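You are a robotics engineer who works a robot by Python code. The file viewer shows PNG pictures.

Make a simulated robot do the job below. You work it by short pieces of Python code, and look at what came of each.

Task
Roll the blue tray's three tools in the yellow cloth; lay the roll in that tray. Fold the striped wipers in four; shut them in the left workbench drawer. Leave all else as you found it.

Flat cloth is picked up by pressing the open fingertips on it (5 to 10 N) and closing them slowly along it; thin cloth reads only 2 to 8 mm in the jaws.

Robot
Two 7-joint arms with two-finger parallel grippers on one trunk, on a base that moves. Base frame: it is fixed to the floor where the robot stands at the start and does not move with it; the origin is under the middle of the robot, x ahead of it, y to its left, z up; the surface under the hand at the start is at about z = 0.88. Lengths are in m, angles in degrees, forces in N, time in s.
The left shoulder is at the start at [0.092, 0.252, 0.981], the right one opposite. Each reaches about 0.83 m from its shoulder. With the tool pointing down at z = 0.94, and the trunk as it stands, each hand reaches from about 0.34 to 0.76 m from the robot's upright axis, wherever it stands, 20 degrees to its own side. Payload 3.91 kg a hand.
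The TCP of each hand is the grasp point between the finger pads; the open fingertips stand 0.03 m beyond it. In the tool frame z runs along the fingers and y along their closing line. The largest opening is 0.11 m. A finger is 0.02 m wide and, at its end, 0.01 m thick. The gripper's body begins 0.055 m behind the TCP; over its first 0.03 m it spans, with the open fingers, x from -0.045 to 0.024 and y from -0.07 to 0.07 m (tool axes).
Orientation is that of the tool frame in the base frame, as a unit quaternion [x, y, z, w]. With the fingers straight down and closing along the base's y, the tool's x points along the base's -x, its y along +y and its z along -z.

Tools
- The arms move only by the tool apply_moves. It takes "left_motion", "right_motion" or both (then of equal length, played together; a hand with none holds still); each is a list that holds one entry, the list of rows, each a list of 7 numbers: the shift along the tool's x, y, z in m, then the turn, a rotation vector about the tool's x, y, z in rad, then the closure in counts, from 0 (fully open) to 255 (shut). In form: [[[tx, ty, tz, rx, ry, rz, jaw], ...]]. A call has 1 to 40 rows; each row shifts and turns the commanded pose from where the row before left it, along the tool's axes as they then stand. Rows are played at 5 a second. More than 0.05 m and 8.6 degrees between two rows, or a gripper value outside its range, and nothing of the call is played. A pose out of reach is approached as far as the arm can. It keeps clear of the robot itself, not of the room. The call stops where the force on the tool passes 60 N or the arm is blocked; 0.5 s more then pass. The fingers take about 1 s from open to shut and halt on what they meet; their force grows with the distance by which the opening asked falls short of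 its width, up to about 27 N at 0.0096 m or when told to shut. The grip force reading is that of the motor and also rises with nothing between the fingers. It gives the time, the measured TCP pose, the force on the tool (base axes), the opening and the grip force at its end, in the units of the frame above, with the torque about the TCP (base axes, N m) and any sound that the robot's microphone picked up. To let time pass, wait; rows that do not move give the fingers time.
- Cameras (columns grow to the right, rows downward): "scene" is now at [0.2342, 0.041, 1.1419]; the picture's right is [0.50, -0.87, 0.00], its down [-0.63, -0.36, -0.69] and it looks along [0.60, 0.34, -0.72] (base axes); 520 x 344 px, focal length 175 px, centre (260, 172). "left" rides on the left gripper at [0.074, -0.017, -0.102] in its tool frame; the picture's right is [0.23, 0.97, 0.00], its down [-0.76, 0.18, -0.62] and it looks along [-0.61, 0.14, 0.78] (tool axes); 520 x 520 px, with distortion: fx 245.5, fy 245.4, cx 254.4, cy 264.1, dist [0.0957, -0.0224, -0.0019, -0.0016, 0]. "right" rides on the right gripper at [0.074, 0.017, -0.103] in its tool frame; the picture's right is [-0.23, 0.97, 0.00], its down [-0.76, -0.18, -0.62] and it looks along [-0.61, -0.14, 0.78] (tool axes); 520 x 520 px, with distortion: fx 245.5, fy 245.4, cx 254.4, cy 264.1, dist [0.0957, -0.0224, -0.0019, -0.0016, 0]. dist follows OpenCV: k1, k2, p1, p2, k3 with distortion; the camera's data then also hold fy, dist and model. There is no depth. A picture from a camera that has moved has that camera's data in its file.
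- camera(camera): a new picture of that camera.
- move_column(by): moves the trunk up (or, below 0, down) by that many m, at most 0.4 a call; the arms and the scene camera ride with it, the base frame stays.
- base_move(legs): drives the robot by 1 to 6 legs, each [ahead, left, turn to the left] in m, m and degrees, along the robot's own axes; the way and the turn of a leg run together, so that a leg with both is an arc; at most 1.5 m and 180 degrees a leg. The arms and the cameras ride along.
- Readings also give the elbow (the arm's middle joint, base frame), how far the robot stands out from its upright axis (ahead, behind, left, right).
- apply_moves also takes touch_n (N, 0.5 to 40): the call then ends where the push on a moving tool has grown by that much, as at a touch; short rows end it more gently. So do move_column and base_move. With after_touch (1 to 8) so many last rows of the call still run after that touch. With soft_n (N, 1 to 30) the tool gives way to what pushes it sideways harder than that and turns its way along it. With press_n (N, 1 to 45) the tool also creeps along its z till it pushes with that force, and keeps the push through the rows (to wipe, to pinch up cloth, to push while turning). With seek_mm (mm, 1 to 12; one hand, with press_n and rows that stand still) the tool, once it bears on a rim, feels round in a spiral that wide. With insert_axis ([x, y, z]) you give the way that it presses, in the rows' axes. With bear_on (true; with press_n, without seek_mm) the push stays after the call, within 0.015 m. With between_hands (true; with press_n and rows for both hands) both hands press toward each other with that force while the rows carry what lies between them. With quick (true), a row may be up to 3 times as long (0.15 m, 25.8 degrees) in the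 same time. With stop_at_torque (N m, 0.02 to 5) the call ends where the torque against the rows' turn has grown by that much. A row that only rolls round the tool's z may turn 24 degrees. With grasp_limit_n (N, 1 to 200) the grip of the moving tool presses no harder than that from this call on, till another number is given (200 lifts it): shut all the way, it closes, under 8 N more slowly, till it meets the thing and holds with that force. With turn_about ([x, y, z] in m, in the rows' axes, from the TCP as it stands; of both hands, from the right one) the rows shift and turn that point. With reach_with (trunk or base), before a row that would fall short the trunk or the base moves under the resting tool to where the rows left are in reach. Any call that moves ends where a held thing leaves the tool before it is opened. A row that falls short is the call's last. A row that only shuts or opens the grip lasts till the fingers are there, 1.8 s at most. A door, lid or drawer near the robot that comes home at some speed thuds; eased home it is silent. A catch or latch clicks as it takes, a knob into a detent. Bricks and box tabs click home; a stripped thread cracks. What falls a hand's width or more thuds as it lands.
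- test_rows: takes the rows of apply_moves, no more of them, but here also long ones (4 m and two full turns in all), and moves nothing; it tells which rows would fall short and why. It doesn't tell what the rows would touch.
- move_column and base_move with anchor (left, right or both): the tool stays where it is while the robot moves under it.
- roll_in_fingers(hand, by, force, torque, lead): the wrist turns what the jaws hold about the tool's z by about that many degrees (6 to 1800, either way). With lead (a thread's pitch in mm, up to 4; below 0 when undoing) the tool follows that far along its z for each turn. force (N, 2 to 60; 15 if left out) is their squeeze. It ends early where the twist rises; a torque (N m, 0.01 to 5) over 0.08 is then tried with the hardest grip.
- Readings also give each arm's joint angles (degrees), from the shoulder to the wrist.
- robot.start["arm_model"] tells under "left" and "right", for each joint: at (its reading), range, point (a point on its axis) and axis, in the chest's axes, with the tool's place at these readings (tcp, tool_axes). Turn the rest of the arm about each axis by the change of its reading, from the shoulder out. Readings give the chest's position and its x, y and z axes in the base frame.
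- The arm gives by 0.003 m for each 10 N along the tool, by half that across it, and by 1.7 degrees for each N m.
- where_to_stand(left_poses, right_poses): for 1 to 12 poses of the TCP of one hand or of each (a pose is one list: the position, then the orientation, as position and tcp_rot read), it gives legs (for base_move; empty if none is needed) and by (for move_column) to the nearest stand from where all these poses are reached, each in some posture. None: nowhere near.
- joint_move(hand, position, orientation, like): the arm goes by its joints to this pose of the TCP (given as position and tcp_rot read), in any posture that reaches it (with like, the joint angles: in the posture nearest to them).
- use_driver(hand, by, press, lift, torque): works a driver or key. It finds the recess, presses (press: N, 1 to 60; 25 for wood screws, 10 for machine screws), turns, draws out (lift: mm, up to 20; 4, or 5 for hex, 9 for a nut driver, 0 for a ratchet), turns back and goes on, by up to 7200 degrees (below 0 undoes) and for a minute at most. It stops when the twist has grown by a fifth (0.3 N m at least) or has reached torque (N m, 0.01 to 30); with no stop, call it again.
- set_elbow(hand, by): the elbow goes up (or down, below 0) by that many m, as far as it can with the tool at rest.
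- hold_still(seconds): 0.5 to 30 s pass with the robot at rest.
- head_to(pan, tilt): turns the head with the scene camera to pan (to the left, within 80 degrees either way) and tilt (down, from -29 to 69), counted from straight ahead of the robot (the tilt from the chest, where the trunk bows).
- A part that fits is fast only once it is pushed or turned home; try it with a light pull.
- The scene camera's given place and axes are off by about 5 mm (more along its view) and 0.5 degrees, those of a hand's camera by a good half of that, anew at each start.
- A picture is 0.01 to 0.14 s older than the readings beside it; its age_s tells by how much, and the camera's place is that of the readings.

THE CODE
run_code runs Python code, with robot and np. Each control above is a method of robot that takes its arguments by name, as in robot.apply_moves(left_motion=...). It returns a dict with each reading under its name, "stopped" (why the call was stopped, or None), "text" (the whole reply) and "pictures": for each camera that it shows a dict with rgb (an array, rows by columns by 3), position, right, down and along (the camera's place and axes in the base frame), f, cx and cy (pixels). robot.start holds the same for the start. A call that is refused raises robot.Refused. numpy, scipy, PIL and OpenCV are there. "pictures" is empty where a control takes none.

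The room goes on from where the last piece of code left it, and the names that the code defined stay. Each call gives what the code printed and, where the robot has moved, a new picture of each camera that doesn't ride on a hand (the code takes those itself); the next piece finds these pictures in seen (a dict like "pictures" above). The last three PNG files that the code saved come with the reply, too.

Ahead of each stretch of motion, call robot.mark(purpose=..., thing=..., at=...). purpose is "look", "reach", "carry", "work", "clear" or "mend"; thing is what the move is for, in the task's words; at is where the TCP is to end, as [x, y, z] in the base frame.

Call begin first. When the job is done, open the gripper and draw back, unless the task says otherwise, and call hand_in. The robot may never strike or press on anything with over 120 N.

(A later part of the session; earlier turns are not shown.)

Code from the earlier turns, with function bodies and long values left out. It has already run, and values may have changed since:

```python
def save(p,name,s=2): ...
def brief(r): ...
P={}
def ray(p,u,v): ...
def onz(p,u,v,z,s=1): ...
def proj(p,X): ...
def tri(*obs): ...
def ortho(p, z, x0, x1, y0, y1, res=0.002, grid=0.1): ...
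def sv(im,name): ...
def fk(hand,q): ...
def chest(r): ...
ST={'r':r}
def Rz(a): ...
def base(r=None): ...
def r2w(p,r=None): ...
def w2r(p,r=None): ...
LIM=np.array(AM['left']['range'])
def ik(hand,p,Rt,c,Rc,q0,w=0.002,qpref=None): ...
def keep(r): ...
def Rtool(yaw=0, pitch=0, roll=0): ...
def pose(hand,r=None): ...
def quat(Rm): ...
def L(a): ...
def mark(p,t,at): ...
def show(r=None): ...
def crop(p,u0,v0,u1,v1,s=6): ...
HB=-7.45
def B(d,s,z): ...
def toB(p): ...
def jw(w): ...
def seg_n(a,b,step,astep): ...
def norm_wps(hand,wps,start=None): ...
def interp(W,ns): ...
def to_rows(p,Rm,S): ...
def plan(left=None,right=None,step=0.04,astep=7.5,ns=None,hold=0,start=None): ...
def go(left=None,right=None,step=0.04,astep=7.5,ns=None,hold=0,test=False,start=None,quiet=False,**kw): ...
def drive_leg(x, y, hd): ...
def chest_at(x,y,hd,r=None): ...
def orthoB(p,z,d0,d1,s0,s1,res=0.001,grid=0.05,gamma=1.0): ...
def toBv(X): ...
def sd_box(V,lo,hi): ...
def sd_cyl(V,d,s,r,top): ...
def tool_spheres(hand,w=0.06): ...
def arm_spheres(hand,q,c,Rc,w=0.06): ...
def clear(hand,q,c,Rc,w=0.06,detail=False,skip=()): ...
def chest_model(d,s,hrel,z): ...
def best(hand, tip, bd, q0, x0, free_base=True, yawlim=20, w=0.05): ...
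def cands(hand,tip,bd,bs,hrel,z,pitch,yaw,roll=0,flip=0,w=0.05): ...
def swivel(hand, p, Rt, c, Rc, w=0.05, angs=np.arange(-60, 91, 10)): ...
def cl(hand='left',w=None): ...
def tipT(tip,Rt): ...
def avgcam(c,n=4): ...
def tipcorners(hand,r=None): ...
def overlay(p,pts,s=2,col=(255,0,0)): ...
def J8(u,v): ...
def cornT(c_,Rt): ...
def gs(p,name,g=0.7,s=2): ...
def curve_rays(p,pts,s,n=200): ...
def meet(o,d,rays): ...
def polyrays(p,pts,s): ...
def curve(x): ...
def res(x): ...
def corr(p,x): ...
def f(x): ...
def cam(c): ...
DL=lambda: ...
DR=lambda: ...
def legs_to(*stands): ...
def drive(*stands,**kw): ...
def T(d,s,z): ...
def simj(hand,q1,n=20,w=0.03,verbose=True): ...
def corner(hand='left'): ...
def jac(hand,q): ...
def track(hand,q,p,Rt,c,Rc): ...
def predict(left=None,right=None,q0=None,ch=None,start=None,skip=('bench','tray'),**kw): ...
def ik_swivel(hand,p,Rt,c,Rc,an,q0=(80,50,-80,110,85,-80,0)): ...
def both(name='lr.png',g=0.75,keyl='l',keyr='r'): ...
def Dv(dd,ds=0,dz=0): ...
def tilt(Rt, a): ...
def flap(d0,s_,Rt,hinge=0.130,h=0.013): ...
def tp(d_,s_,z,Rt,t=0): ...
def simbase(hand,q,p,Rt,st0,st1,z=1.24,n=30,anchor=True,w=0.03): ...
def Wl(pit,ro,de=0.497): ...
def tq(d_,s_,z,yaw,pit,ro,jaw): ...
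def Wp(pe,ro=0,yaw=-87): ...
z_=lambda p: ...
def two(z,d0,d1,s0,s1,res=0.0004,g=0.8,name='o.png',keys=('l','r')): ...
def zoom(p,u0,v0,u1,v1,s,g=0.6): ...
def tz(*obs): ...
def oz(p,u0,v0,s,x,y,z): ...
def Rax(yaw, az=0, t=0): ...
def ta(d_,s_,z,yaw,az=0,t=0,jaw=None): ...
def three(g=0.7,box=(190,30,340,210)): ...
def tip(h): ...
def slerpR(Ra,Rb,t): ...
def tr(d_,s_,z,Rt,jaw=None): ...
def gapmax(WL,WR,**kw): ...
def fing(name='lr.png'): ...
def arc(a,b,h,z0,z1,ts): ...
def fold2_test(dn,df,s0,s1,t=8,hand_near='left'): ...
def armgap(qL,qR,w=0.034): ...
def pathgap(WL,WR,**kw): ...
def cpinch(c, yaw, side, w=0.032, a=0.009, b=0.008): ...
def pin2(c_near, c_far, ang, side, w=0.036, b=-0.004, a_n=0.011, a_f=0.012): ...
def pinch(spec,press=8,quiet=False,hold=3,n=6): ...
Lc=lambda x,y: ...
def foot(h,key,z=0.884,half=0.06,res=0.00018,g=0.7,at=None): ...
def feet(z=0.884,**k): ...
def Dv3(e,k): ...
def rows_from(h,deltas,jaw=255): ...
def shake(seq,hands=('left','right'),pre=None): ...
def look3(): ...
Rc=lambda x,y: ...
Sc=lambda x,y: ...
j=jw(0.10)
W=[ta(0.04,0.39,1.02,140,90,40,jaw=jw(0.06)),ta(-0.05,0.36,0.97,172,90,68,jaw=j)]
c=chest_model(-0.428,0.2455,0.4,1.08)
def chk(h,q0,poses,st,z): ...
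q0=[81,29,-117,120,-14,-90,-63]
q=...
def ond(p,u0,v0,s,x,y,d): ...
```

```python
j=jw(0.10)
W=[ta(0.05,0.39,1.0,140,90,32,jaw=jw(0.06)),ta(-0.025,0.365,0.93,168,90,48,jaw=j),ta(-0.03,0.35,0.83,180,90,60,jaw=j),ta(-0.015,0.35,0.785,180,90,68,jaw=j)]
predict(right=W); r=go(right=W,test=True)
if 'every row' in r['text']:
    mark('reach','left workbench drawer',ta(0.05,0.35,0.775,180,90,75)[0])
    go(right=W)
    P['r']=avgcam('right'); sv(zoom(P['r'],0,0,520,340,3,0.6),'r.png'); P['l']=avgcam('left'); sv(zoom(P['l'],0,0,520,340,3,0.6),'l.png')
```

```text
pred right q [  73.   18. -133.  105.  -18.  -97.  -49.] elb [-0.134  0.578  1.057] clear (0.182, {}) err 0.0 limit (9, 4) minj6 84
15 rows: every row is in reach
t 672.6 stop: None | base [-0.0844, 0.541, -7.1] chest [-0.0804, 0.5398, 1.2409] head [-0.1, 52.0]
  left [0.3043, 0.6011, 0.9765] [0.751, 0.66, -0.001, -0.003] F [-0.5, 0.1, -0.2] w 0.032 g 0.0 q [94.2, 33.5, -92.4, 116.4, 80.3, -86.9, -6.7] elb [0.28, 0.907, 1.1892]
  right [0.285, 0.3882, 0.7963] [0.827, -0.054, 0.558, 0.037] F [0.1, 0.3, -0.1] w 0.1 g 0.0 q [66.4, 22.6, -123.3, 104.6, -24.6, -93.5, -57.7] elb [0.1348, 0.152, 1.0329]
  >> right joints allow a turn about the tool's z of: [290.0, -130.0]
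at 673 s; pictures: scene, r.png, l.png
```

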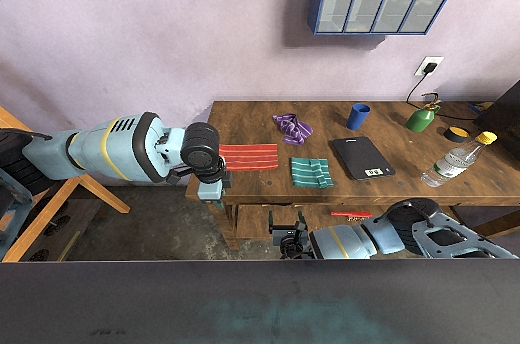

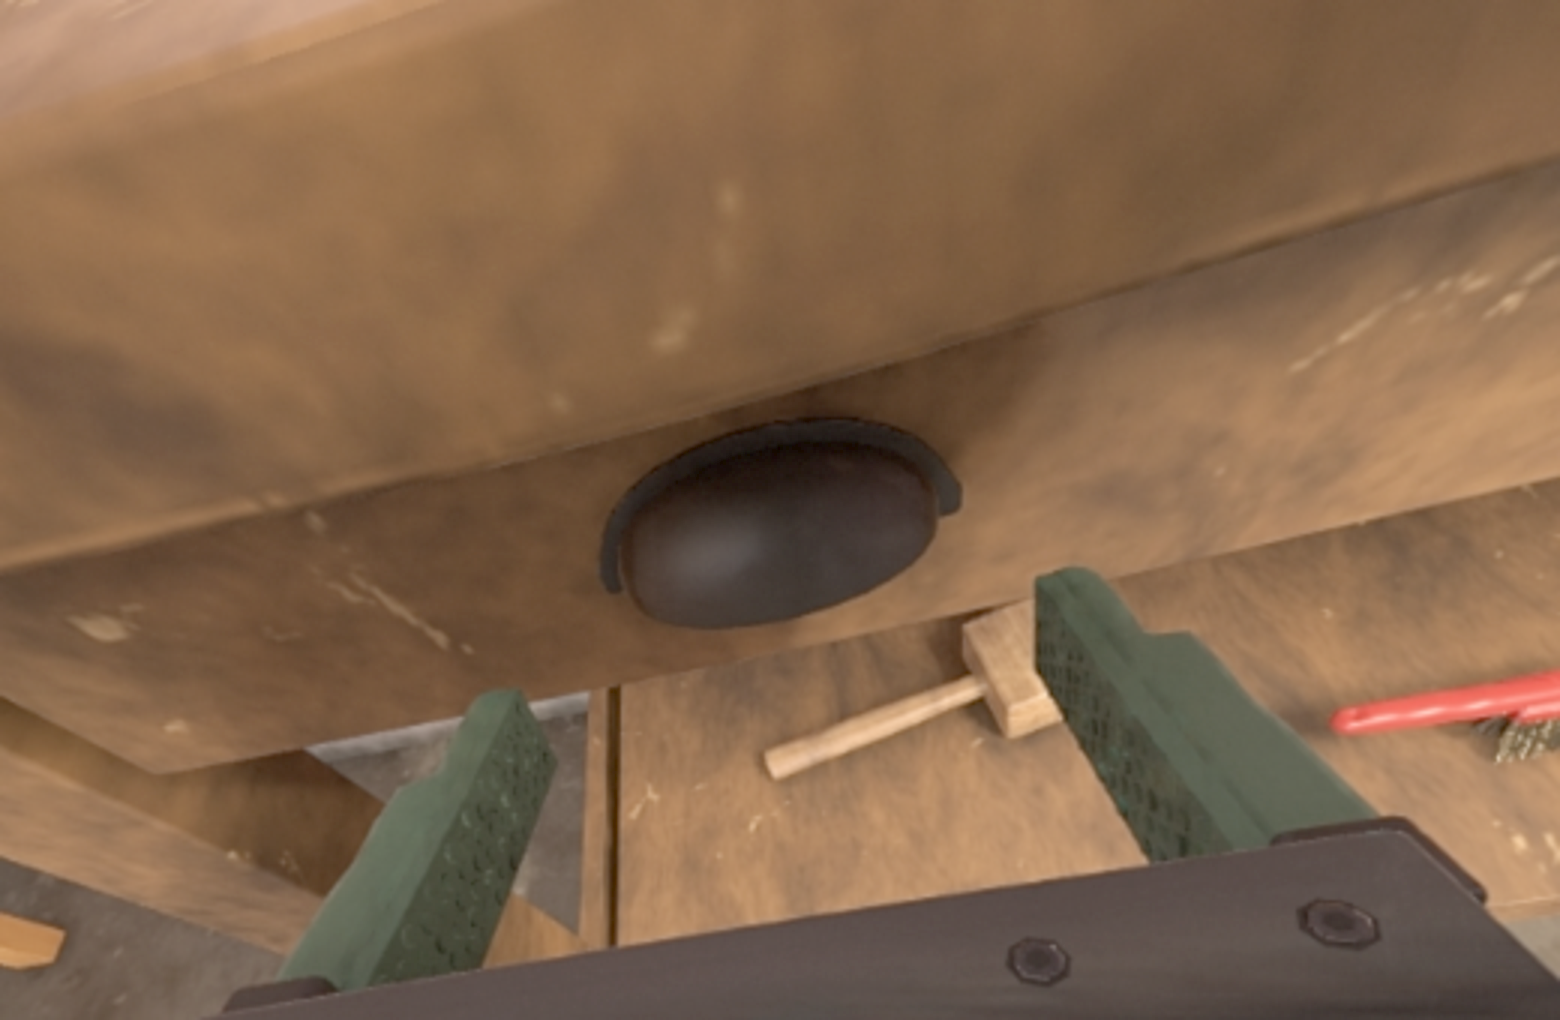

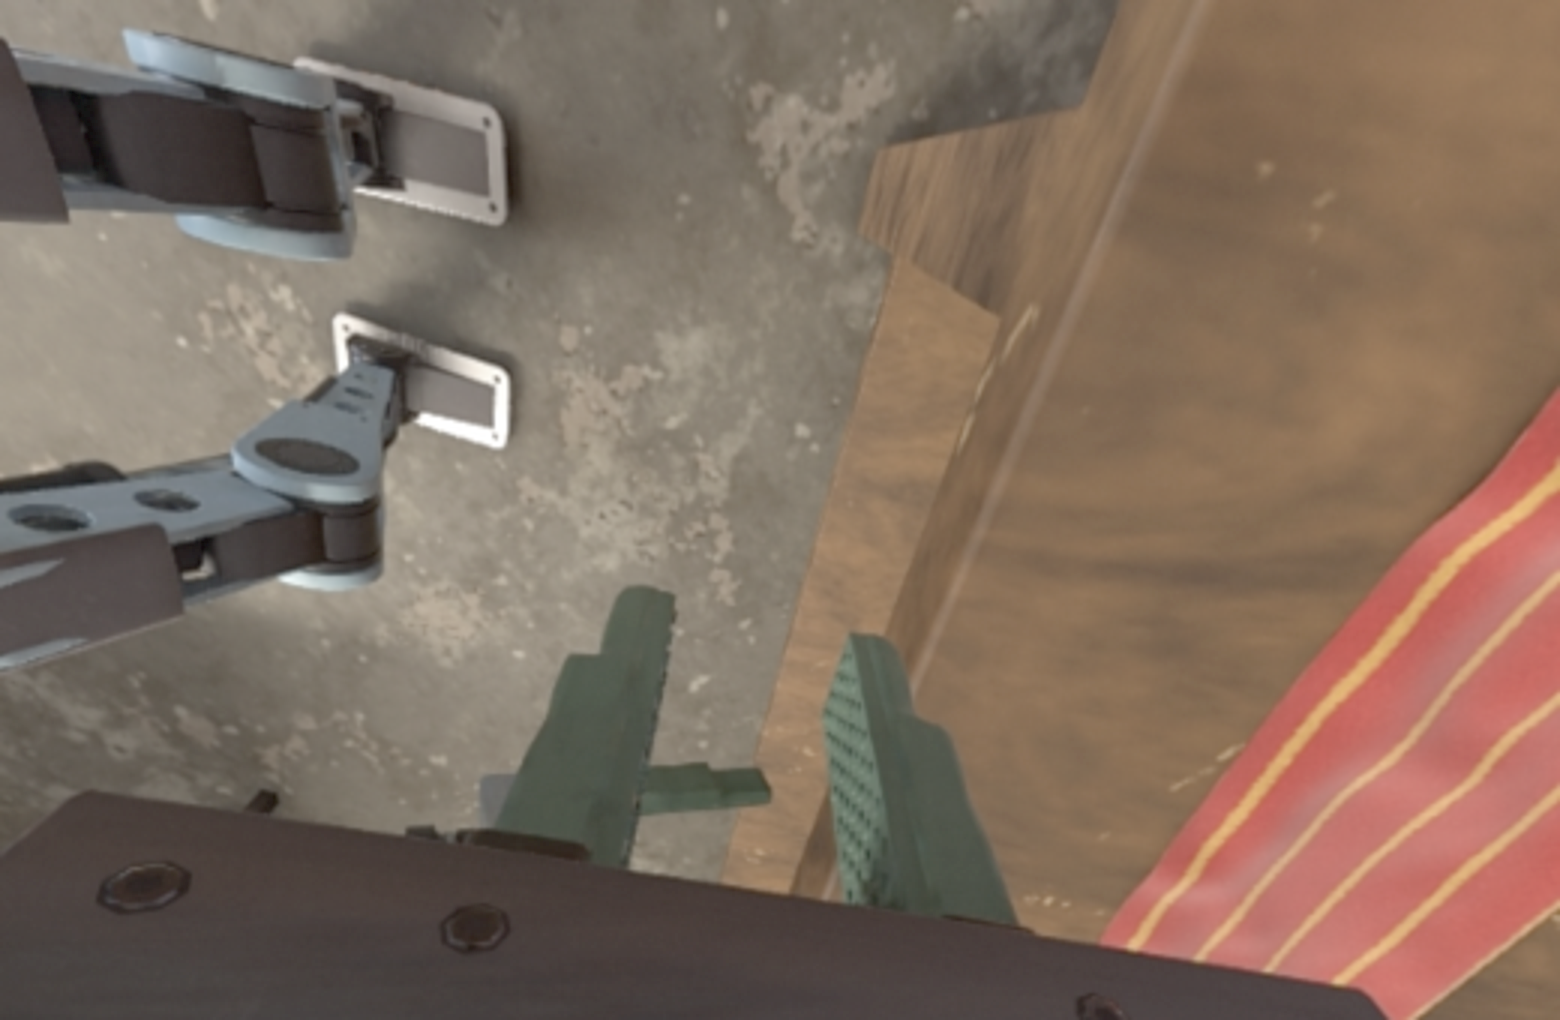

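```python
P['rd0']=P['r']; Rd=lambda x,y:(P['rd0'],0,0,3,x,y)
print('cam',toB(P['r']['position']))
for d_ in (0.045,0.055,0.065):
    print(d_,'flange',ond(*Rd(603,590),d_),ond(*Rd(960,510),d_),'top',ond(*Rd(775,420),d_),'dome',ond(*Rd(622,585),d_),ond(*Rd(938,515),d_),'dometop',ond(*Rd(775,447),d_),'BL',ond(*Rd(160,772),d_),ond(*Rd(1500,487),d_))
print('top lower edge',ond(*Rd(700,413),0.008),ond(*Rd(700,413),0.004))
P['s']=avgcam('scene'); sv(zoom(P['s'],225,190,345,235,14,0.55),'s.png')
print('rim',tz(Rd(795,619),(P['s'],150,110,6,800,574)))
```

```text
cam [-0.1104  0.3648  0.9051]
0.045 flange [0.045  0.3021 0.7638] [0.045  0.3998 0.7625] top [0.045  0.3583 0.7996] dome [0.045  0.3077 0.7641] [0.045  0.3942 0.7627] dometop [0.045  0.357  0.7933] BL [0.045  0.1279 0.7252] [0.045  0.5382 0.7244]
0.055 flange [0.055  0.298  0.7547] [0.055  0.4021 0.7533] top [0.055  0.3579 0.7928] dome [0.055 0.304 0.755] [0.055  0.3961 0.7535] dometop [0.055  0.3565 0.7861] BL [0.055  0.1126 0.7136] [0.055  0.5494 0.7127]
0.065 flange [0.065  0.294  0.7456] [0.065  0.4043 0.7441] top [0.065  0.3575 0.7861] dome [0.065  0.3004 0.746 ] [0.065  0.398  0.7443] dometop [0.065  0.356  0.7789] BL [0.065  0.0974 0.702 ] [0.065  0.5605 0.7011]
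top lower edge [0.008  0.3479 0.8293] [0.004  0.3485 0.8318]
rim (array([0.0436, 0.3479, 0.7345]), [0.0045, 0.0045])
at 673 s; pictures: s.png
```

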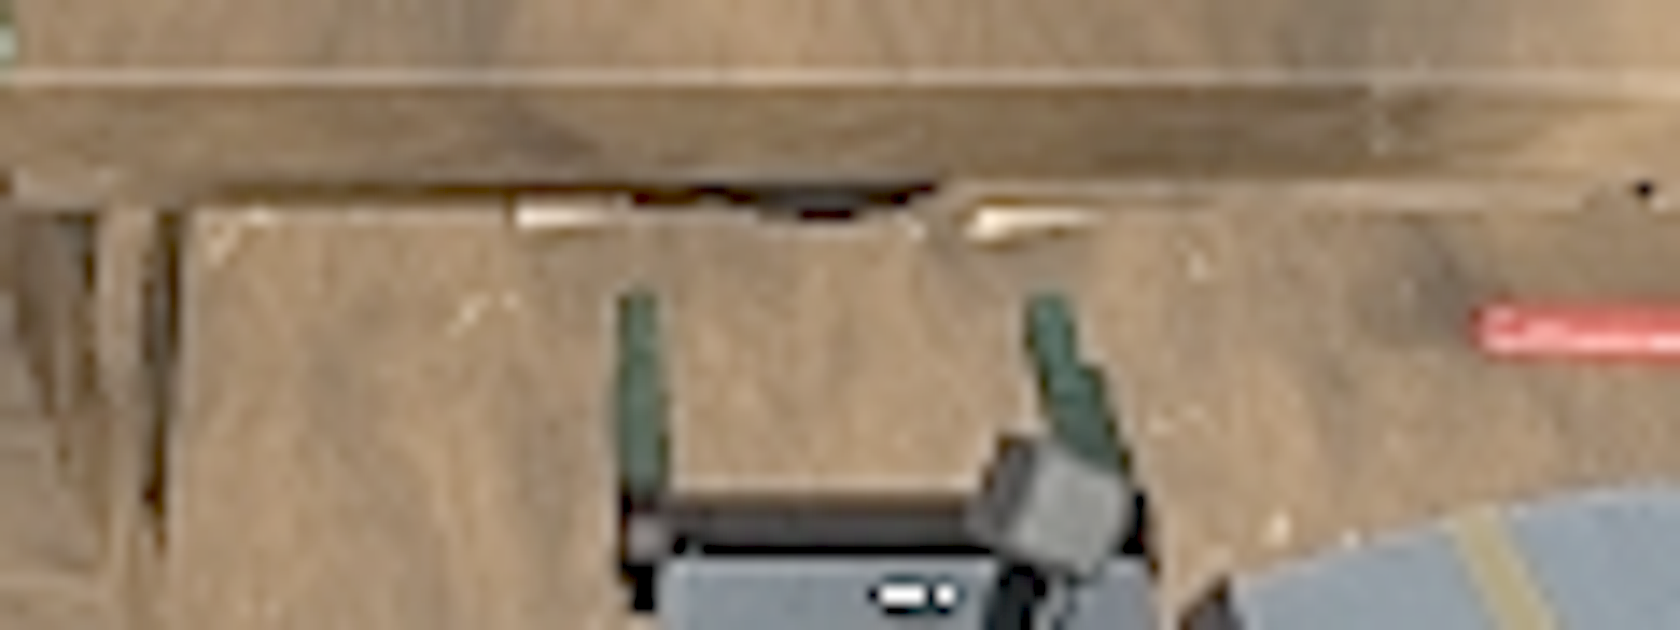

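```python
def ons(p,u0,v0,s,x,y,s_):
    a=oz(p,u0,v0,s,x,y,0.0); o=toB(p['position']); t=(s_-o[1])/(a[1]-o[1]); return (o+t*(a-o)).round(3)
Lc=lambda x,y:(P['l'],0,0,3,x,y)
print('cam',toB(P['l']['position']))
print('feet',oz(*Lc(505,105),0.02),oz(*Lc(505,222),0.02),oz(*Lc(510,370),0.02),oz(*Lc(505,445),0.02))
for s_ in (0.36,0.38):
    print(s_,'cover left-front',ons(*Lc(160,525),s_),ons(*Lc(0,545),s_),'knee',ons(*Lc(378,510),s_))
for s_ in (0.43,0.45):
    print(s_,'cover right-front',ons(*Lc(185,610),s_),ons(*Lc(0,655),s_),'knee',ons(*Lc(380,565),s_))
for st,z in [((-0.428,0.2455,0.4),1.24),((-0.428,0.2455,0.4),1.2),((-0.56,0.2455,0),1.24),((-0.56,0.2455,0),1.19)]:
    o,q=chk('right',ST['r']['right_joint angles'],[ta(0.055,0.35,0.758,180,90,84),ta(-0.05,0.35,0.758,180,90,84),ta(-0.15,0.35,0.758,180,90,84)],st,z); print(st[0],z,o,q.round(0))
go(right=[ta(0.02,0.35,0.762,180,90,82),ta(0.05,0.35,0.758,180,90,82),ta(-0.02,0.35,0.758,180,90,82),ta(-0.2,0.35,0.758,180,90,82)],step=0.02,test=True)
```

```text
cam [-0.0644  0.0651  1.08  ]
feet [-0.3331  0.0792  0.02  ] [-0.3347  0.1713  0.02  ] [-0.3309  0.3115  0.02  ] [-0.3378  0.3987  0.02  ]
0.36 cover left-front [-0.447  0.36   0.518] [-0.493  0.36   0.591] knee [-0.346  0.36   0.401]
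0.38 cover left-front [-0.473  0.38   0.48 ] [-0.522  0.38   0.558] knee [-0.365  0.38   0.355]
0.43 cover right-front [-0.45   0.43   0.513] [-0.502  0.43   0.613] knee [-0.365  0.43   0.364]
0.45 cover right-front [-0.471  0.45   0.482] [-0.526  0.45   0.587] knee [-0.382  0.45   0.325]
-0.428 1.24 ['e0.000 m22(j3) q4=78', 'e0.000 m10(j6) q4=89', 'e0.000 m5(j6) q4=94'] [  42.   20. -124.   95.  -57. -110.  -59.]
-0.428 1.2 ['e0.000 m21(j6) q4=90', 'e0.000 m6(j6) q4=100', 'e0.000 m0(j6) q4=104'] [  48.   22. -125.  105.  -59. -114.  -65.]
-0.56 1.24 ['e0.000 m25(j3) q4=50', 'e0.000 m23(j3) q4=74', 'e0.000 m15(j6) q4=86'] [  58.   17. -127.   87.  -40.  -99.  -49.]
-0.56 1.19 ['e0.000 m28(j3) q4=70', 'e0.000 m24(j6) q4=89', 'e0.000 m10(j6) q4=100'] [  66.   21. -126.  101.  -41. -105.  -57.]
18 rows: right hand would fall short: row 18 (row 18: the arm would meet the robot's body; short by 0.007 m and 0.0 degrees; no clear posture reaches the last pose from here; it does with the base 0.0 m ahead and 0.1 to the left; it does with the tool turned by [2.0, 0.0, 15.0] degrees about the base axes; with reach_with the robot looks for a place from which the rows are in reach)
at 673 s; pictures: scene
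```

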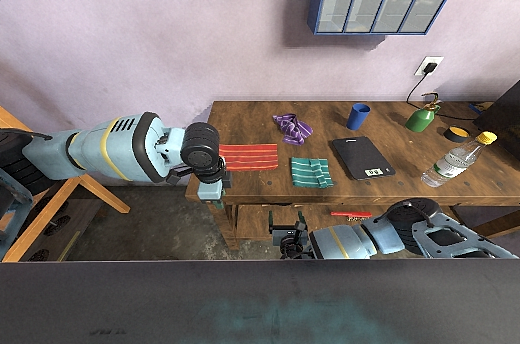

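```python
j=jw(0.11)
go(right=[ta(0.015,0.35,0.762,180,90,83,jaw=j)],step=0.02)
P['r']=avgcam('right'); sv(zoom(P['r'],0,0,520,340,3,0.6),'r.png')
```

```text
t 673.6 stop: None | base [-0.0843, 0.541, -7.1] chest [-0.0798, 0.5396, 1.2406] head [-0.1, 52.0]
  left [0.3043, 0.601, 0.9761] [0.751, 0.66, -0.002, -0.003] F [-0.6, -0.3, -0.3] w 0.032 g 0.0 q [94.3, 33.5, -92.4, 116.5, 80.3, -87.0, -6.7] elb [0.28, 0.907, 1.1892]
  right [0.3123, 0.3838, 0.7655] [0.747, -0.05, 0.661, 0.042] F [-0.3, 0.6, -0.4] w 0.11 g 0.0 q [59.2, 17.8, -122.9, 85.2, -39.8, -93.4, -50.4] elb [0.1171, 0.1821, 0.998]
  >> right joints allow a turn about the tool's z of: [240.0, -130.0]
at 674 s; pictures: scene, r.png
```

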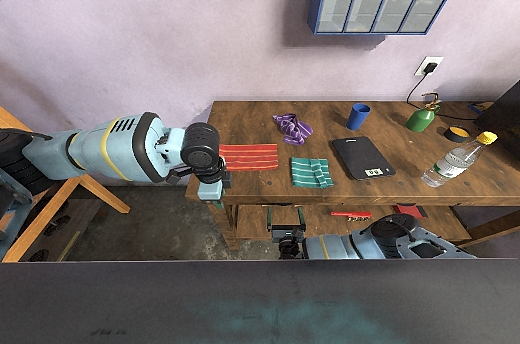

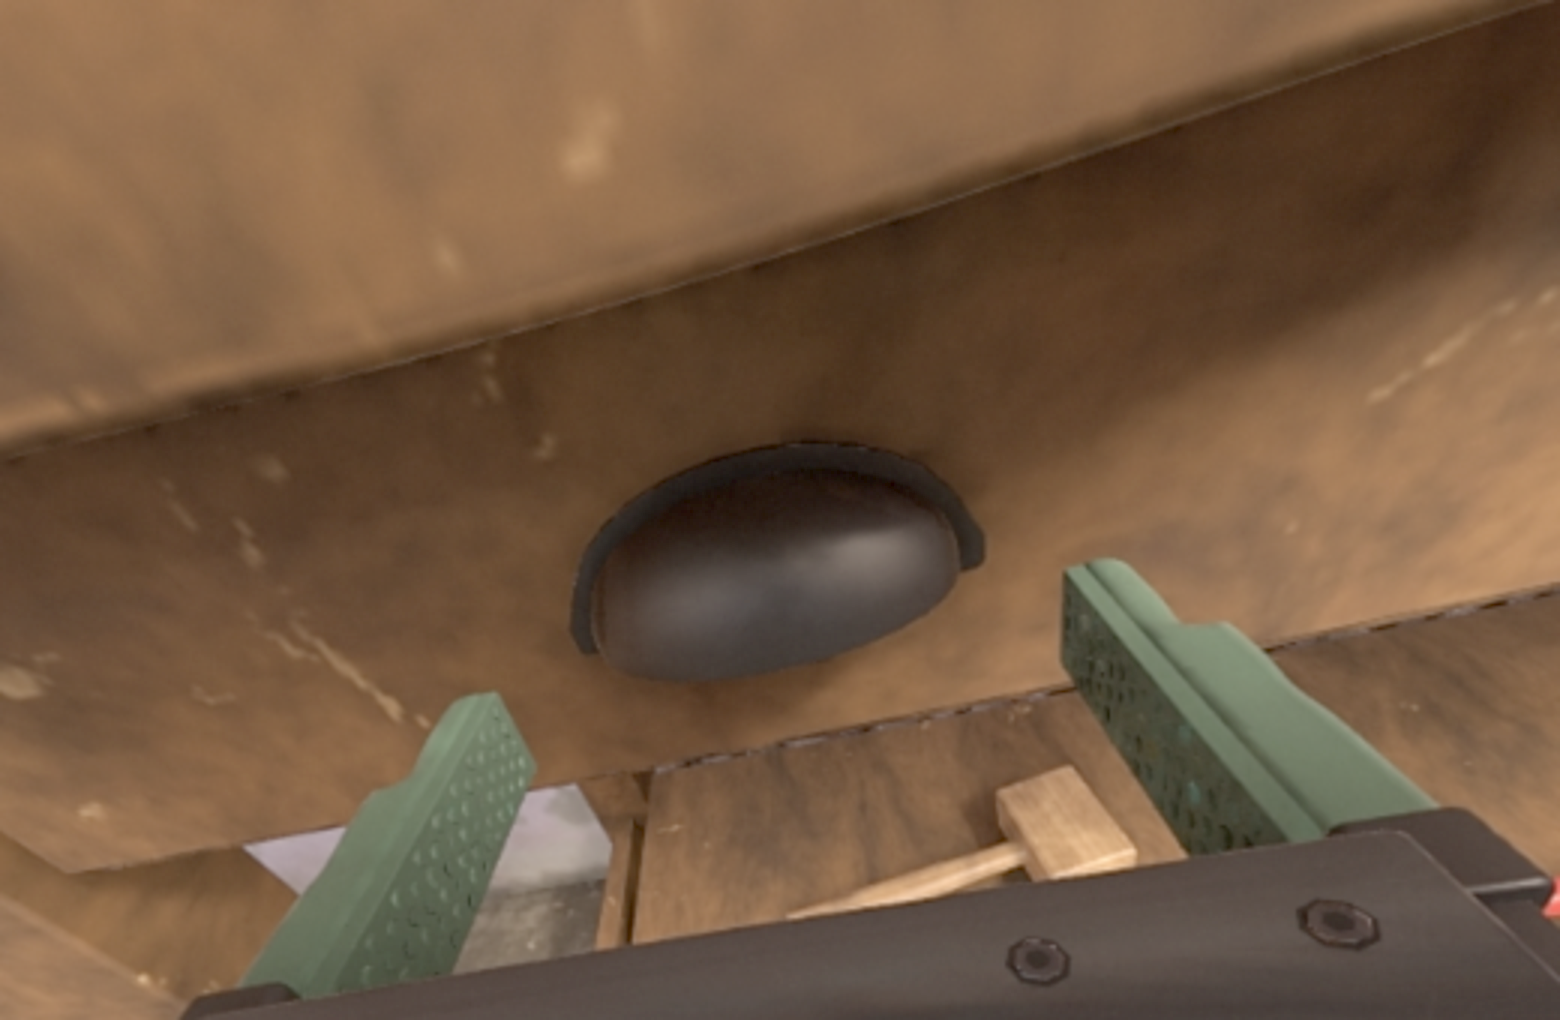

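```python
P['rd1']=P['r']; Re=lambda x,y:(P['rd1'],0,0,3,x,y)
for n,a,b in [('flangeL',(606,594),(581,655)),('flangeR',(958,511),(982,567)),('BL',(160,772),(72,872)),('scratch',(445,643),(398,717)),('spot',(175,727),(92,811)),('scrR',(1295,369),(1375,399)),('domeL',(622,588),(598,651)),('domeR',(940,516),(961,571)),('top',(800,418),(800,441))]:
    print(n,tz(Rd(*a),Re(*b)))
print('rim',tz(Rd(795,619),Re(790,669)))
```

```text
flangeL (array([0.057 , 0.2974, 0.7511]), [0.0001, 0.0001])
flangeR (array([0.0588, 0.4022, 0.7497]), [0.0001, 0.0001])
BL (array([0.06  , 0.1038, 0.7071]), [0.0006, 0.0006])
scratch (array([0.0611, 0.238 , 0.7411]), [0.0006, 0.0006])
spot (array([0.0588, 0.1338, 0.7303]), [0.0002, 0.0002])
scrR (array([0.0581, 0.4799, 0.7667]), [0.0, 0.0])
domeL (array([0.0589, 0.3017, 0.7502]), [0.0004, 0.0004])
domeR (array([0.0574, 0.397 , 0.7508]), [0.0002, 0.0002])
top (array([0.0577, 0.3639, 0.7898]), [0.0002, 0.0002])
rim (array([0.0306, 0.3528, 0.7523]), [0.0, 0.0])
at 674 s; pictures: none, as the robot has not moved
```

```python
go(right=[ta(0.045,0.3495,0.756,180,90,86,jaw=j)],step=0.02,quiet=True)
r=go(right=[ta(0.062,0.3495,0.755,180,90,86,jaw=j)],step=0.002,touch_n=2.5)
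print(toB(tip('right')))
p,Rt=pose('right')
go(right=[(p-Dv(0.0005,0,0),Rt,255)],ns=[3],hold=3)
P['r']=cam('right'); sv(zoom(P['r'],100,100,420,320,4,0.6),'r.png')
```

```text
t 676.9 stop: stopped in row 10 (right hand): the force on the tool changed by as much as was asked; the commanded pose now lies on the row's line, as far along as the tool got | base [-0.0843, 0.541, -7.1] chest [-0.0801, 0.5396, 1.2406] head [-0.1, 52.0]
  left [0.3041, 0.6011, 0.9758] [0.751, 0.66, -0.002, -0.003] F [-0.6, 0.0, -0.5] w 0.032 g 0.0 q [94.2, 33.5, -92.4, 116.4, 80.3, -86.9, -6.7] elb [0.2799, 0.907, 1.188]
  right [0.3542, 0.3786, 0.7581] [0.729, -0.047, 0.681, 0.046] F [-0.8, 0.8, 0.0] w 0.11 g 0.0 q [59.2, 15.0, -121.3, 74.8, -40.8, -88.2, -47.0] elb [0.1219, 0.1969, 0.9959]
  >> right joints allow a turn about the tool's z of: [230.0, -140.0]
  >> stopped in row 10 (right hand): the force on the tool changed by as much as was asked; the commanded pose now lies on the row's line, as far along as the tool got
  !! right off by [-0.0043  0.0003  0.001 ]
[0.0577 0.3498 0.7561]
t 678.5 stop: None | base [-0.0844, 0.541, -7.1] chest [-0.0799, 0.5396, 1.2406] head [-0.1, 52.0]
  left [0.3042, 0.6011, 0.9758] [0.751, 0.66, -0.002, -0.003] F [-0.6, -0.1, -0.3] w 0.032 g 0.0 q [94.2, 33.5, -92.4, 116.5, 80.3, -86.9, -6.7] elb [0.2799, 0.907, 1.188]
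  right [0.3542, 0.3789, 0.7582] [0.729, -0.047, 0.681, 0.047] F [-0.5, 0.8, -0.2] w 0.092 g 27.0 q [59.2, 14.9, -121.3, 74.8, -40.8, -88.3, -47.1] elb [0.122, 0.198, 0.9959]
  >> right joints allow a turn about the tool's z of: [230.0, -140.0]
at 679 s; pictures: scene, r.png
```

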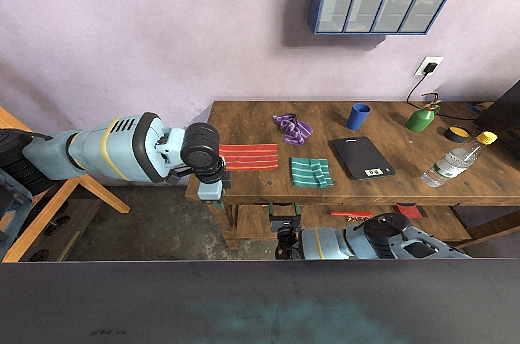

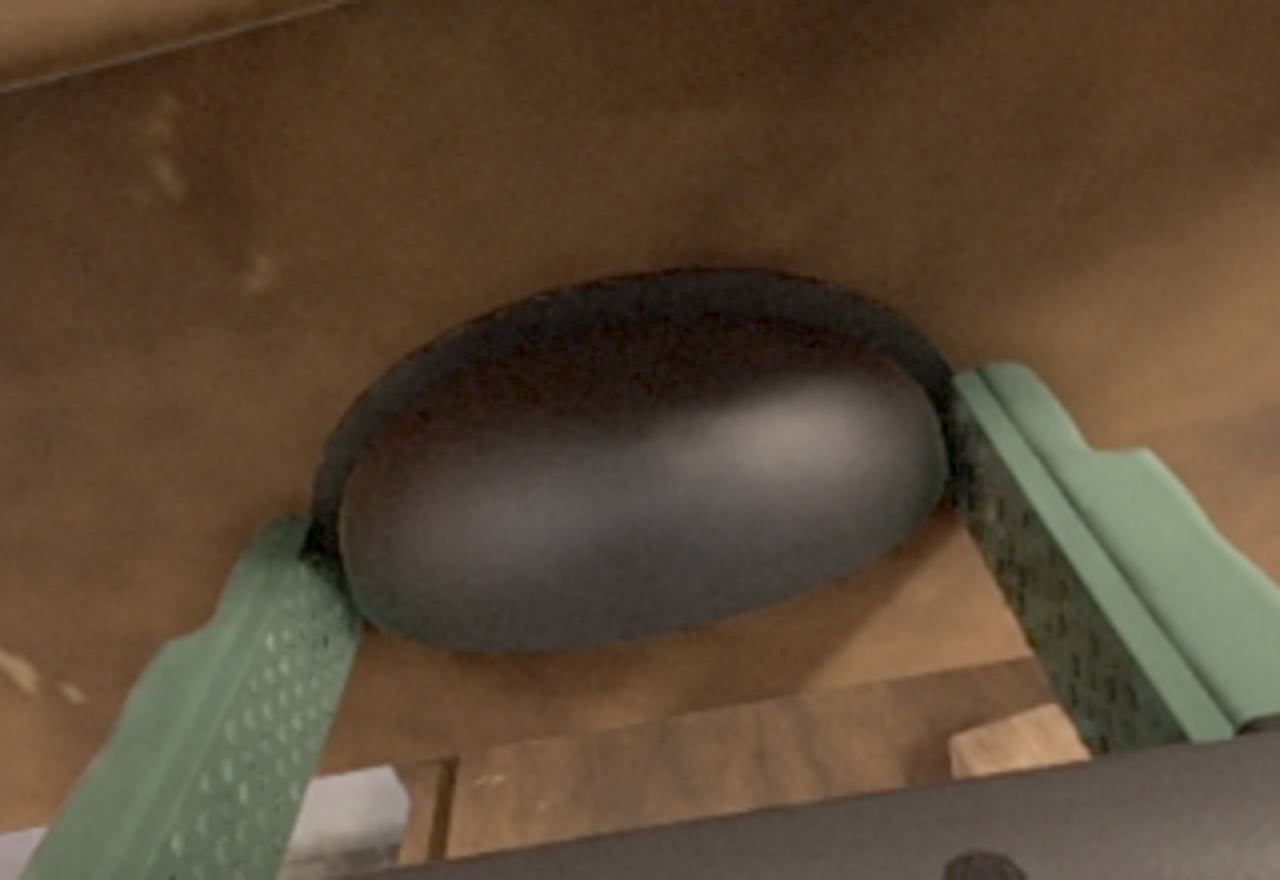

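```python
p,Rt=pose('right')
mark('work','left workbench drawer',p-Dv(0.21,0,0))
r=go(right=[(p-Dv(0.005,0,0),Rt,255),(p-Dv(0.05,0,0),Rt,255)],ns=[2,5],soft_n=6)
if r['right_gripper_width']>0.085 and abs(r['right_force'][0])<25:
    r=go(right=[(p-Dv(0.21,0,0),Rt,255)],step=0.015,soft_n=6)
print(toB(tip('right')))
P['s']=avgcam('scene'); sv(zoom(P['s'],170,150,400,270,7,0.6),'s.png'); P['r']=cam('right'); sv(zoom(P['r'],0,0,520,340,2,0.6),'r.png')
```

```text
t 680.4 stop: None | base [-0.0844, 0.541, -7.1] chest [-0.0798, 0.5398, 1.2406] head [-0.1, 52.0]
  left [0.3042, 0.6013, 0.9757] [0.751, 0.66, -0.002, -0.003] F [-0.6, -0.2, -0.2] w 0.032 g 0.0 q [94.2, 33.5, -92.4, 116.4, 80.3, -86.9, -6.7] elb [0.2799, 0.907, 1.188]
  right [0.3055, 0.3856, 0.7584] [0.729, -0.047, 0.682, 0.046] F [2.7, 2.3, 2.0] w 0.092 g 26.5 q [56.2, 16.6, -122.2, 81.2, -43.8, -94.7, -49.6] elb [0.106, 0.19, 0.986]
  >> right joints allow a turn about the tool's z of: [230.0, -130.0]
t 683.1 stop: None | base [-0.0844, 0.5411, -7.1] chest [-0.08, 0.5402, 1.2406] head [-0.1, 52.0]
  left [0.3039, 0.6016, 0.9758] [0.751, 0.66, -0.002, -0.003] F [-0.4, -0.3, -0.1] w 0.032 g 0.1 q [94.3, 33.5, -92.4, 116.5, 80.3, -87.0, -6.7] elb [0.2799, 0.907, 1.188]
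  right [0.1453, 0.408, 0.7589] [0.729, -0.049, 0.682, 0.046] F [2.3, 7.5, -0.3] w 0.092 g 26.8 q [43.2, 17.4, -127.2, 91.6, -55.7, -112.9, -56.3] elb [0.042, 0.192, 0.945]
  >> right joints allow a turn about the tool's z of: [230.0, -110.0]
[-0.1532  0.3478  0.7569]
at 683 s; pictures: scene, s.png, r.png
```

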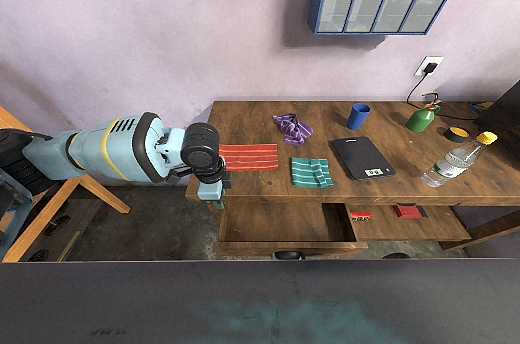

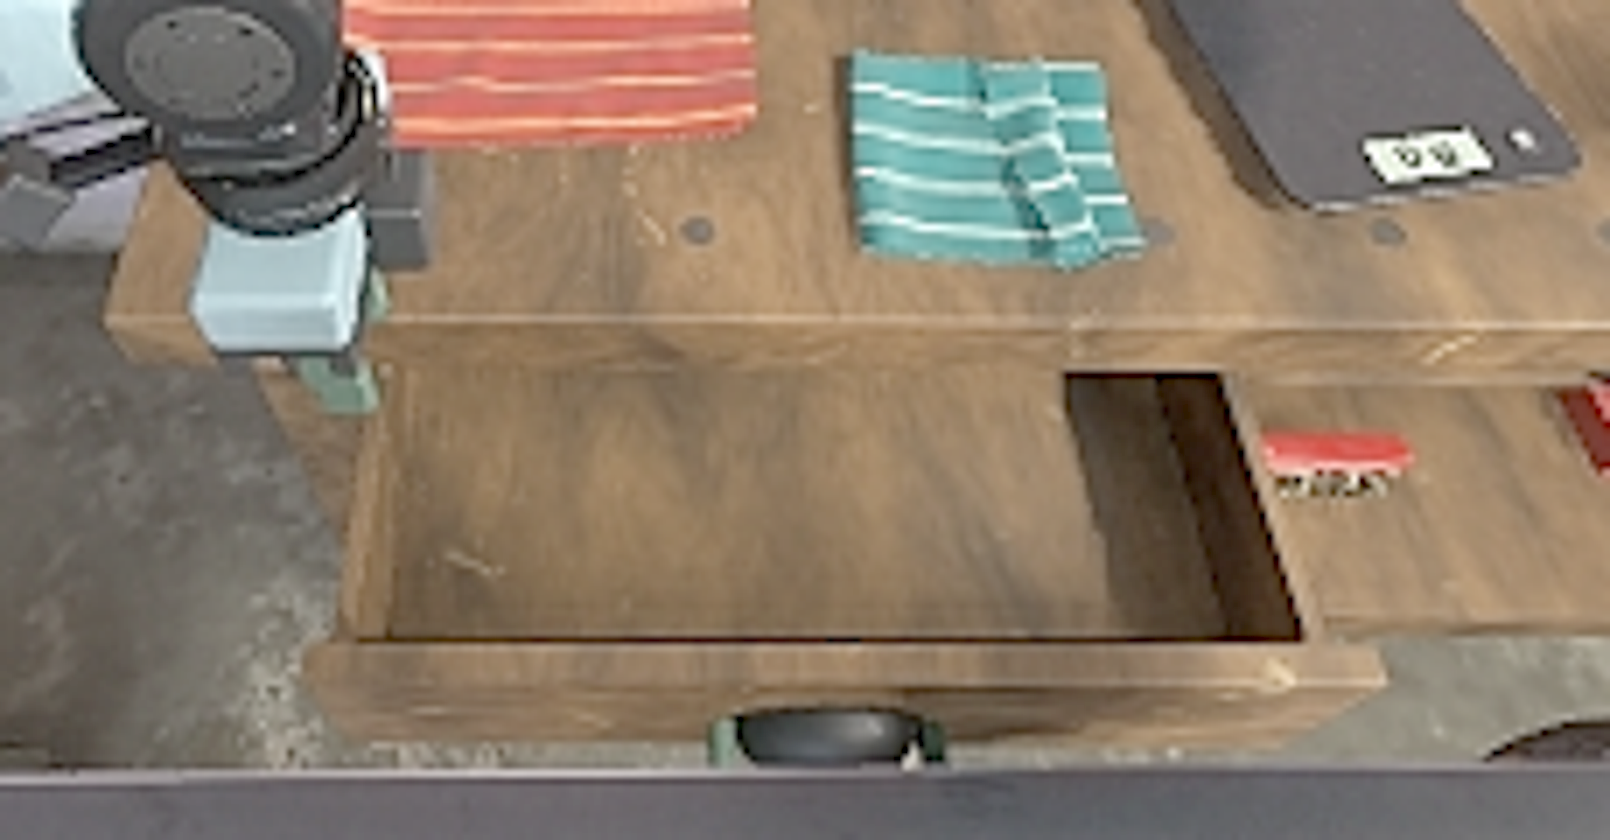

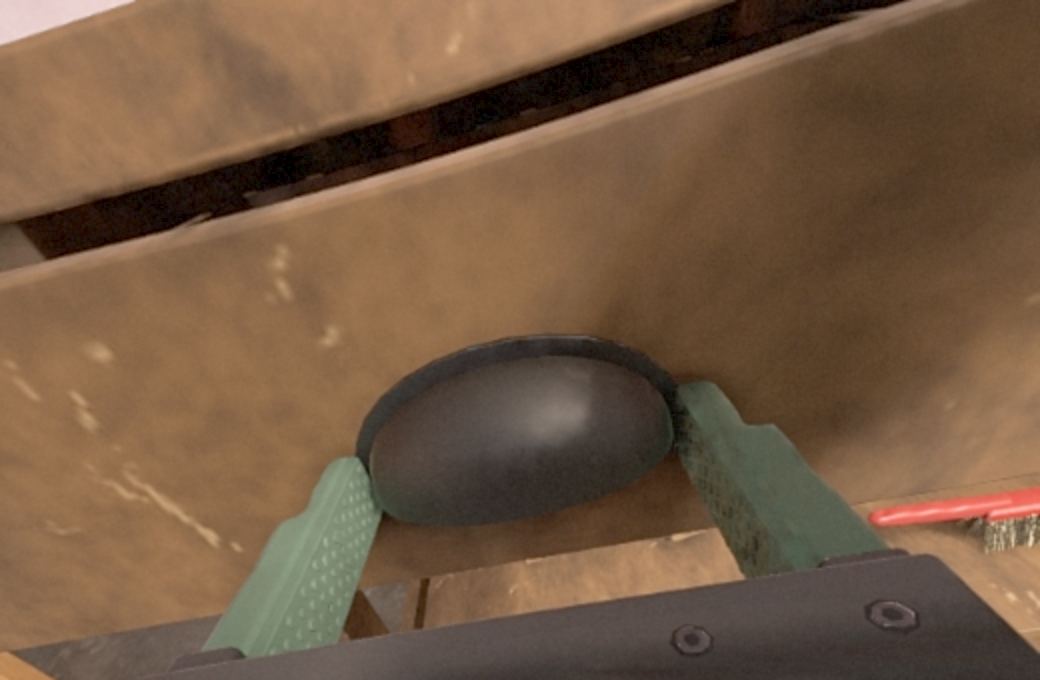

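```python
print('panel top',ond(P['r'],0,0,2,520,147,-0.152),ond(P['r'],0,0,2,200,232,-0.152))
Sc=lambda x,y:(P['s'],170,150,7,x,y)
zt=0.822
print('panel outer',oz(*Sc(303,683),zt),oz(*Sc(1387,686),zt),'inner',oz(*Sc(313,642),zt),oz(*Sc(1372,645),zt))
for z in (0.80,0.81): print(z,'side tops',oz(*Sc(357,638),z),oz(*Sc(338,638),z),oz(*Sc(1302,638),z),oz(*Sc(1222,373),z),oz(*Sc(1252,373),z))
for s_ in (0.55,0.56): print('floor',ons(*Sc(1232,638),s_),ons(*Sc(1157,376),s_))
for s_ in (0.12,0.13): print('floorL',ons(*Sc(388,636),s_),ons(*Sc(412,376),s_))
```

```text
panel top [-0.152   0.3647  0.827 ] [-0.152   0.2924  0.8277]
panel outer [-0.1512  0.0963  0.822 ] [-0.1527  0.588   0.822 ] inner [-0.1332  0.0979  0.822 ] [-0.1347  0.5879  0.822 ]
0.8 side tops [-0.1248  0.1132  0.8   ] [-0.1248  0.1041  0.8   ] [-0.125   0.5682  0.8   ] [0.0174 0.5718 0.8   ] [0.0174 0.5884 0.8   ]
0.81 side tops [-0.1278  0.1154  0.81  ] [-0.1278  0.1064  0.81  ] [-0.1279  0.5629  0.81  ] [0.0121 0.5665 0.81  ] [0.0121 0.5828 0.81  ]
floor [-0.115  0.55   0.767] [0.032 0.55  0.769]
floor [-0.109  0.56   0.746] [0.043 0.56  0.748]
floorL [-0.111  0.12   0.759] [0.027 0.12  0.779]
floorL [-0.127  0.13   0.81 ] [0.    0.13  0.829]
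at 683 s; pictures: none, as the robot has not moved
```

```python
p,Rt=pose('right')
mark('work','left workbench drawer',p-Dv(0.125,0,0))
b=toB(base()[0]); print(b,base()[2]-HB)
r=drive((b[0]-0.125,b[1]-0.001,base()[2]-HB),touch_n=14)
print(toB(tip('right')))
P['s']=avgcam('scene'); sv(zoom(P['s'],170,130,400,270,7,0.6),'s.png')
```

```text
[-0.4282  0.2455  0.    ] 0.35000000000000053
t 686.2 stop: None | base [-0.2129, 0.5563, -7.7] chest [-0.2051, 0.5582, 1.2404] head [-0.1, 52.0]
  left [0.1793, 0.6192, 0.9756] [0.752, 0.659, -0.002, -0.003] F [-0.4, 0.2, -0.1] w 0.032 g 0.0 q [94.3, 33.5, -92.4, 116.5, 80.3, -86.9, -6.7] elb [0.1558, 0.925, 1.1881]
  right [0.0206, 0.4255, 0.7587] [0.729, -0.048, 0.681, 0.045] F [2.9, 7.2, -0.1] w 0.092 g 27.7 q [43.2, 17.5, -127.2, 91.7, -55.7, -112.7, -56.3] elb [-0.0829, 0.21, 0.9462]
  base [-0.5576  0.2471  0.    ] -0.2
[-0.2792  0.3466  0.7567]
at 686 s; pictures: scene, s.png
```

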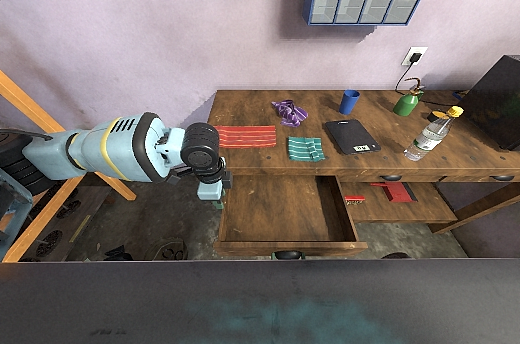

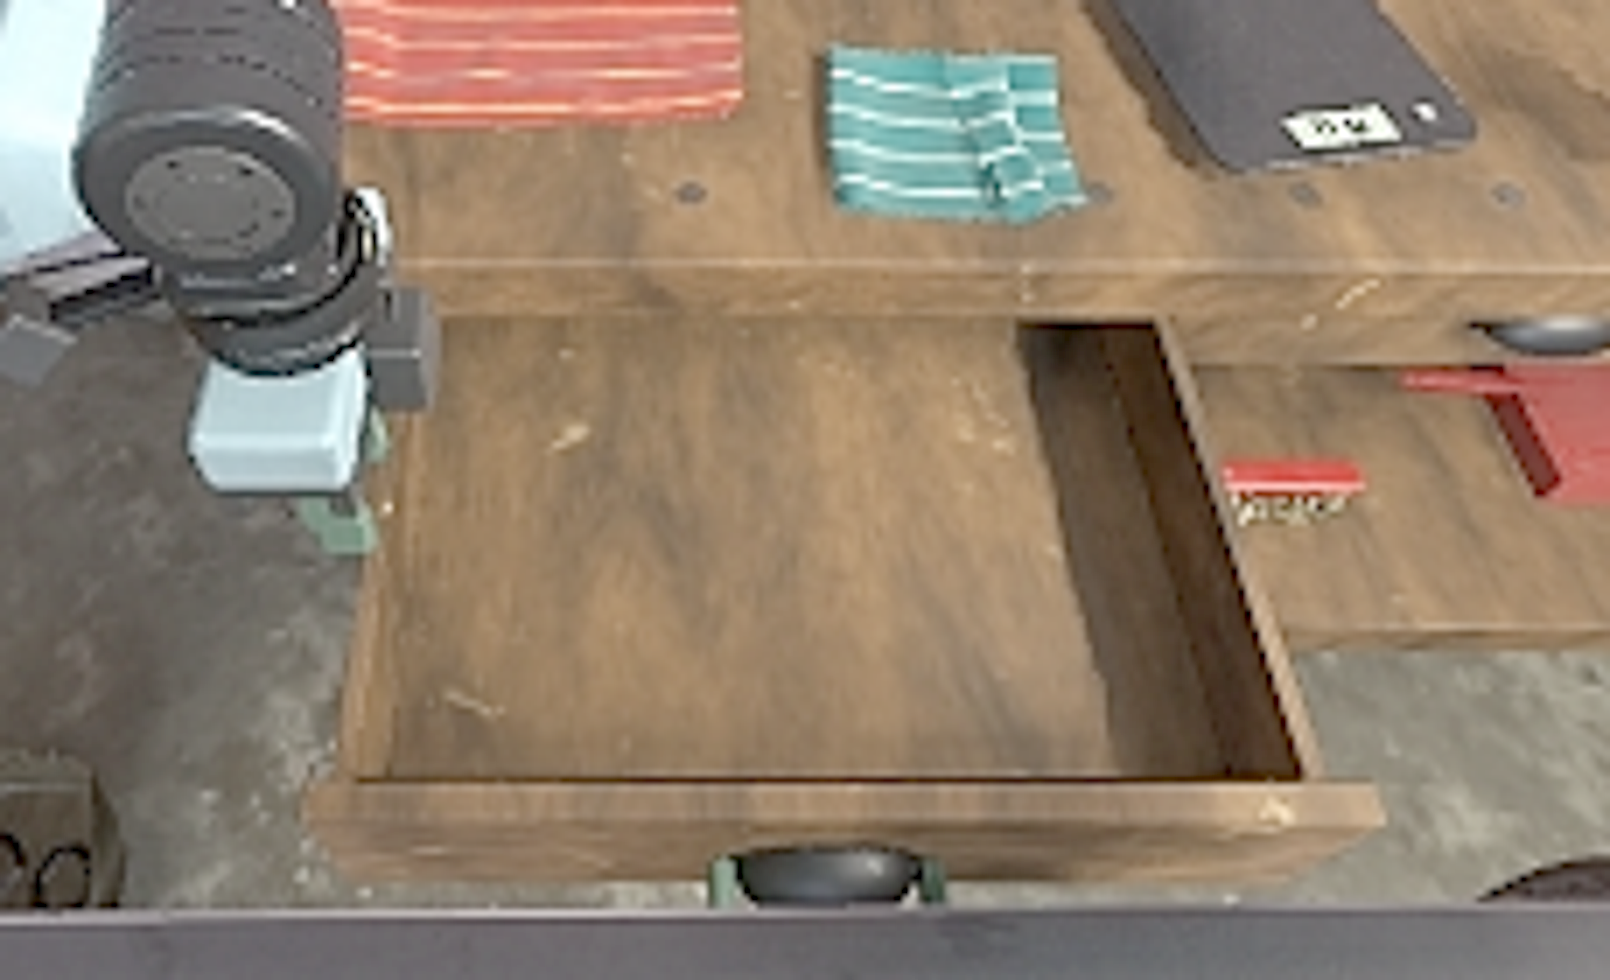

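```python
qL=ST['r']['left_joint angles']; qR=[103,41,-100,124,84,-81,-7]
for st in [(-0.30,0.27,0),(-0.28,0.27,0),(-0.30,0.31,0)]:
    print(st,chk('left',qL,[ta(0.15,0.15,0.95,-135),ta(0.243,0.176,0.95,-180,270,4),ta(0.243,0.176,0.88,-180,270,4),ta(0.243,0.176,1.04,-180,270,4)],st,1.24))
    print(st,chk('right',qR,[ta(0.138,0.25,0.95,45),ta(0.138,0.186,0.95,0,90,6),ta(0.138,0.186,0.88,0,90,6),ta(0.138,0.186,1.04,0,90,6)],st,1.24))
for st in [(-0.50,0.22,0),(-0.54,0.22,0)]:
    print(st,chk('left',qL,[ta(-0.04,0.145,0.87,-90,0,5),ta(-0.12,0.145,0.79,-90,0,5),ta(-0.2,0.145,0.74,-90,0,5)],st,1.24))
    print(st,chk('right',qR,[ta(-0.04,0.26,0.87,90,180,5),ta(-0.12,0.26,0.79,90,180,5),ta(-0.2,0.26,0.74,90,180,5)],st,1.24))
print('bag',oz(P['s'],170,130,7,120,820,0.25),oz(P['s'],170,130,7,70,760,0.25))
```

```text
(-0.3, 0.27, 0) (['e0.000 m30(j6) q4=101', 'e0.000 m28(j6) q4=69', 'e0.000 m34(j6) q4=64', 'e0.000 m20(j6) q4=70'], array([ 105.3179,   17.3478,  -88.9818,   70.7185,   94.4872,  -94.5361,
       -126.3973]))
(-0.3, 0.27, 0) (['e0.000 m32(j2) q4=88', 'e0.000 m21(j2) q4=82', 'e0.000 m20(j2) q4=78', 'e0.000 m22(j2) q4=84'], array([106.7824,  -0.529 , -90.0194,  84.1086,  87.4736, -89.74  ,
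        84.6417]))
(-0.28, 0.27, 0) (['e0.000 m30(j6) q4=106', 'e0.000 m28(j6) q4=76', 'e0.000 m34(j6) q4=71', 'e0.000 m20(j6) q4=77'], array([ 105.3832,   19.824 ,  -89.0028,   77.2336,   94.898 ,  -94.2337,
       -122.3561]))
(-0.28, 0.27, 0) (['e0.000 m32(j6) q4=93', 'e0.000 m22(j2) q4=87', 'e0.000 m21(j2) q4=83', 'e0.000 m23(j2) q4=88'], array([106.5049,   0.0225, -89.5072,  88.4725,  87.1708, -90.4123,
        88.4257]))
(-0.3, 0.31, 0) (['e0.000 m30(j6) q4=104', 'e0.000 m28(j6) q4=73', 'e0.000 m34(j6) q4=68', 'e0.000 m20(j6) q4=74'], array([ 105.5299,   23.0196,  -89.3624,   74.1999,   94.6743,  -94.5035,
       -128.6006]))
(-0.3, 0.31, 0) (['e0.000 m25(j2) q4=82', 'e0.000 m14(j2) q4=74', 'e0.000 m13(j2) q4=69', 'e0.000 m15(j2) q4=75'], array([106.7435,  -7.722 , -89.972 ,  75.636 ,  87.4317, -89.7253,
        83.3616]))
(-0.5, 0.22, 0) (['e0.000 m39(j6) q4=92', 'e0.000 m41(j4) q4=102', 'e0.000 m34(j4) q4=109'], array([  71.7829,   27.982 , -106.0818,  109.0924,   51.6902,  -67.8552,
          1.235 ]))
(-0.5, 0.22, 0) (['e0.000 m42(j2) q4=89', 'e0.000 m39(j3) q4=98', 'e0.000 m33(j3) q4=105'], array([  78.2753,   19.8727, -113.5917,  105.6273,   55.5115,  -63.3862,
          7.7661]))
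(-0.54, 0.22, 0) (['e0.000 m39(j6) q4=82', 'e0.000 m46(j6) q4=93', 'e0.000 m41(j4) q4=102'], array([  73.4209,   26.8075, -104.1617,  102.5026,   56.6007,  -66.1455,
         -5.2423]))
(-0.54, 0.22, 0) (['e0.000 m38(j2) q4=78', 'e0.000 m40(j3) q4=90', 'e0.000 m35(j3) q4=99'], array([  79.605 ,   19.2048, -111.8832,   99.057 ,   60.7076,  -61.5128,
          0.5271]))
bag [-0.1227 -0.2155  0.25  ] [-0.0697 -0.2752  0.25  ]
at 686 s; pictures: none, as the robot has not moved
```

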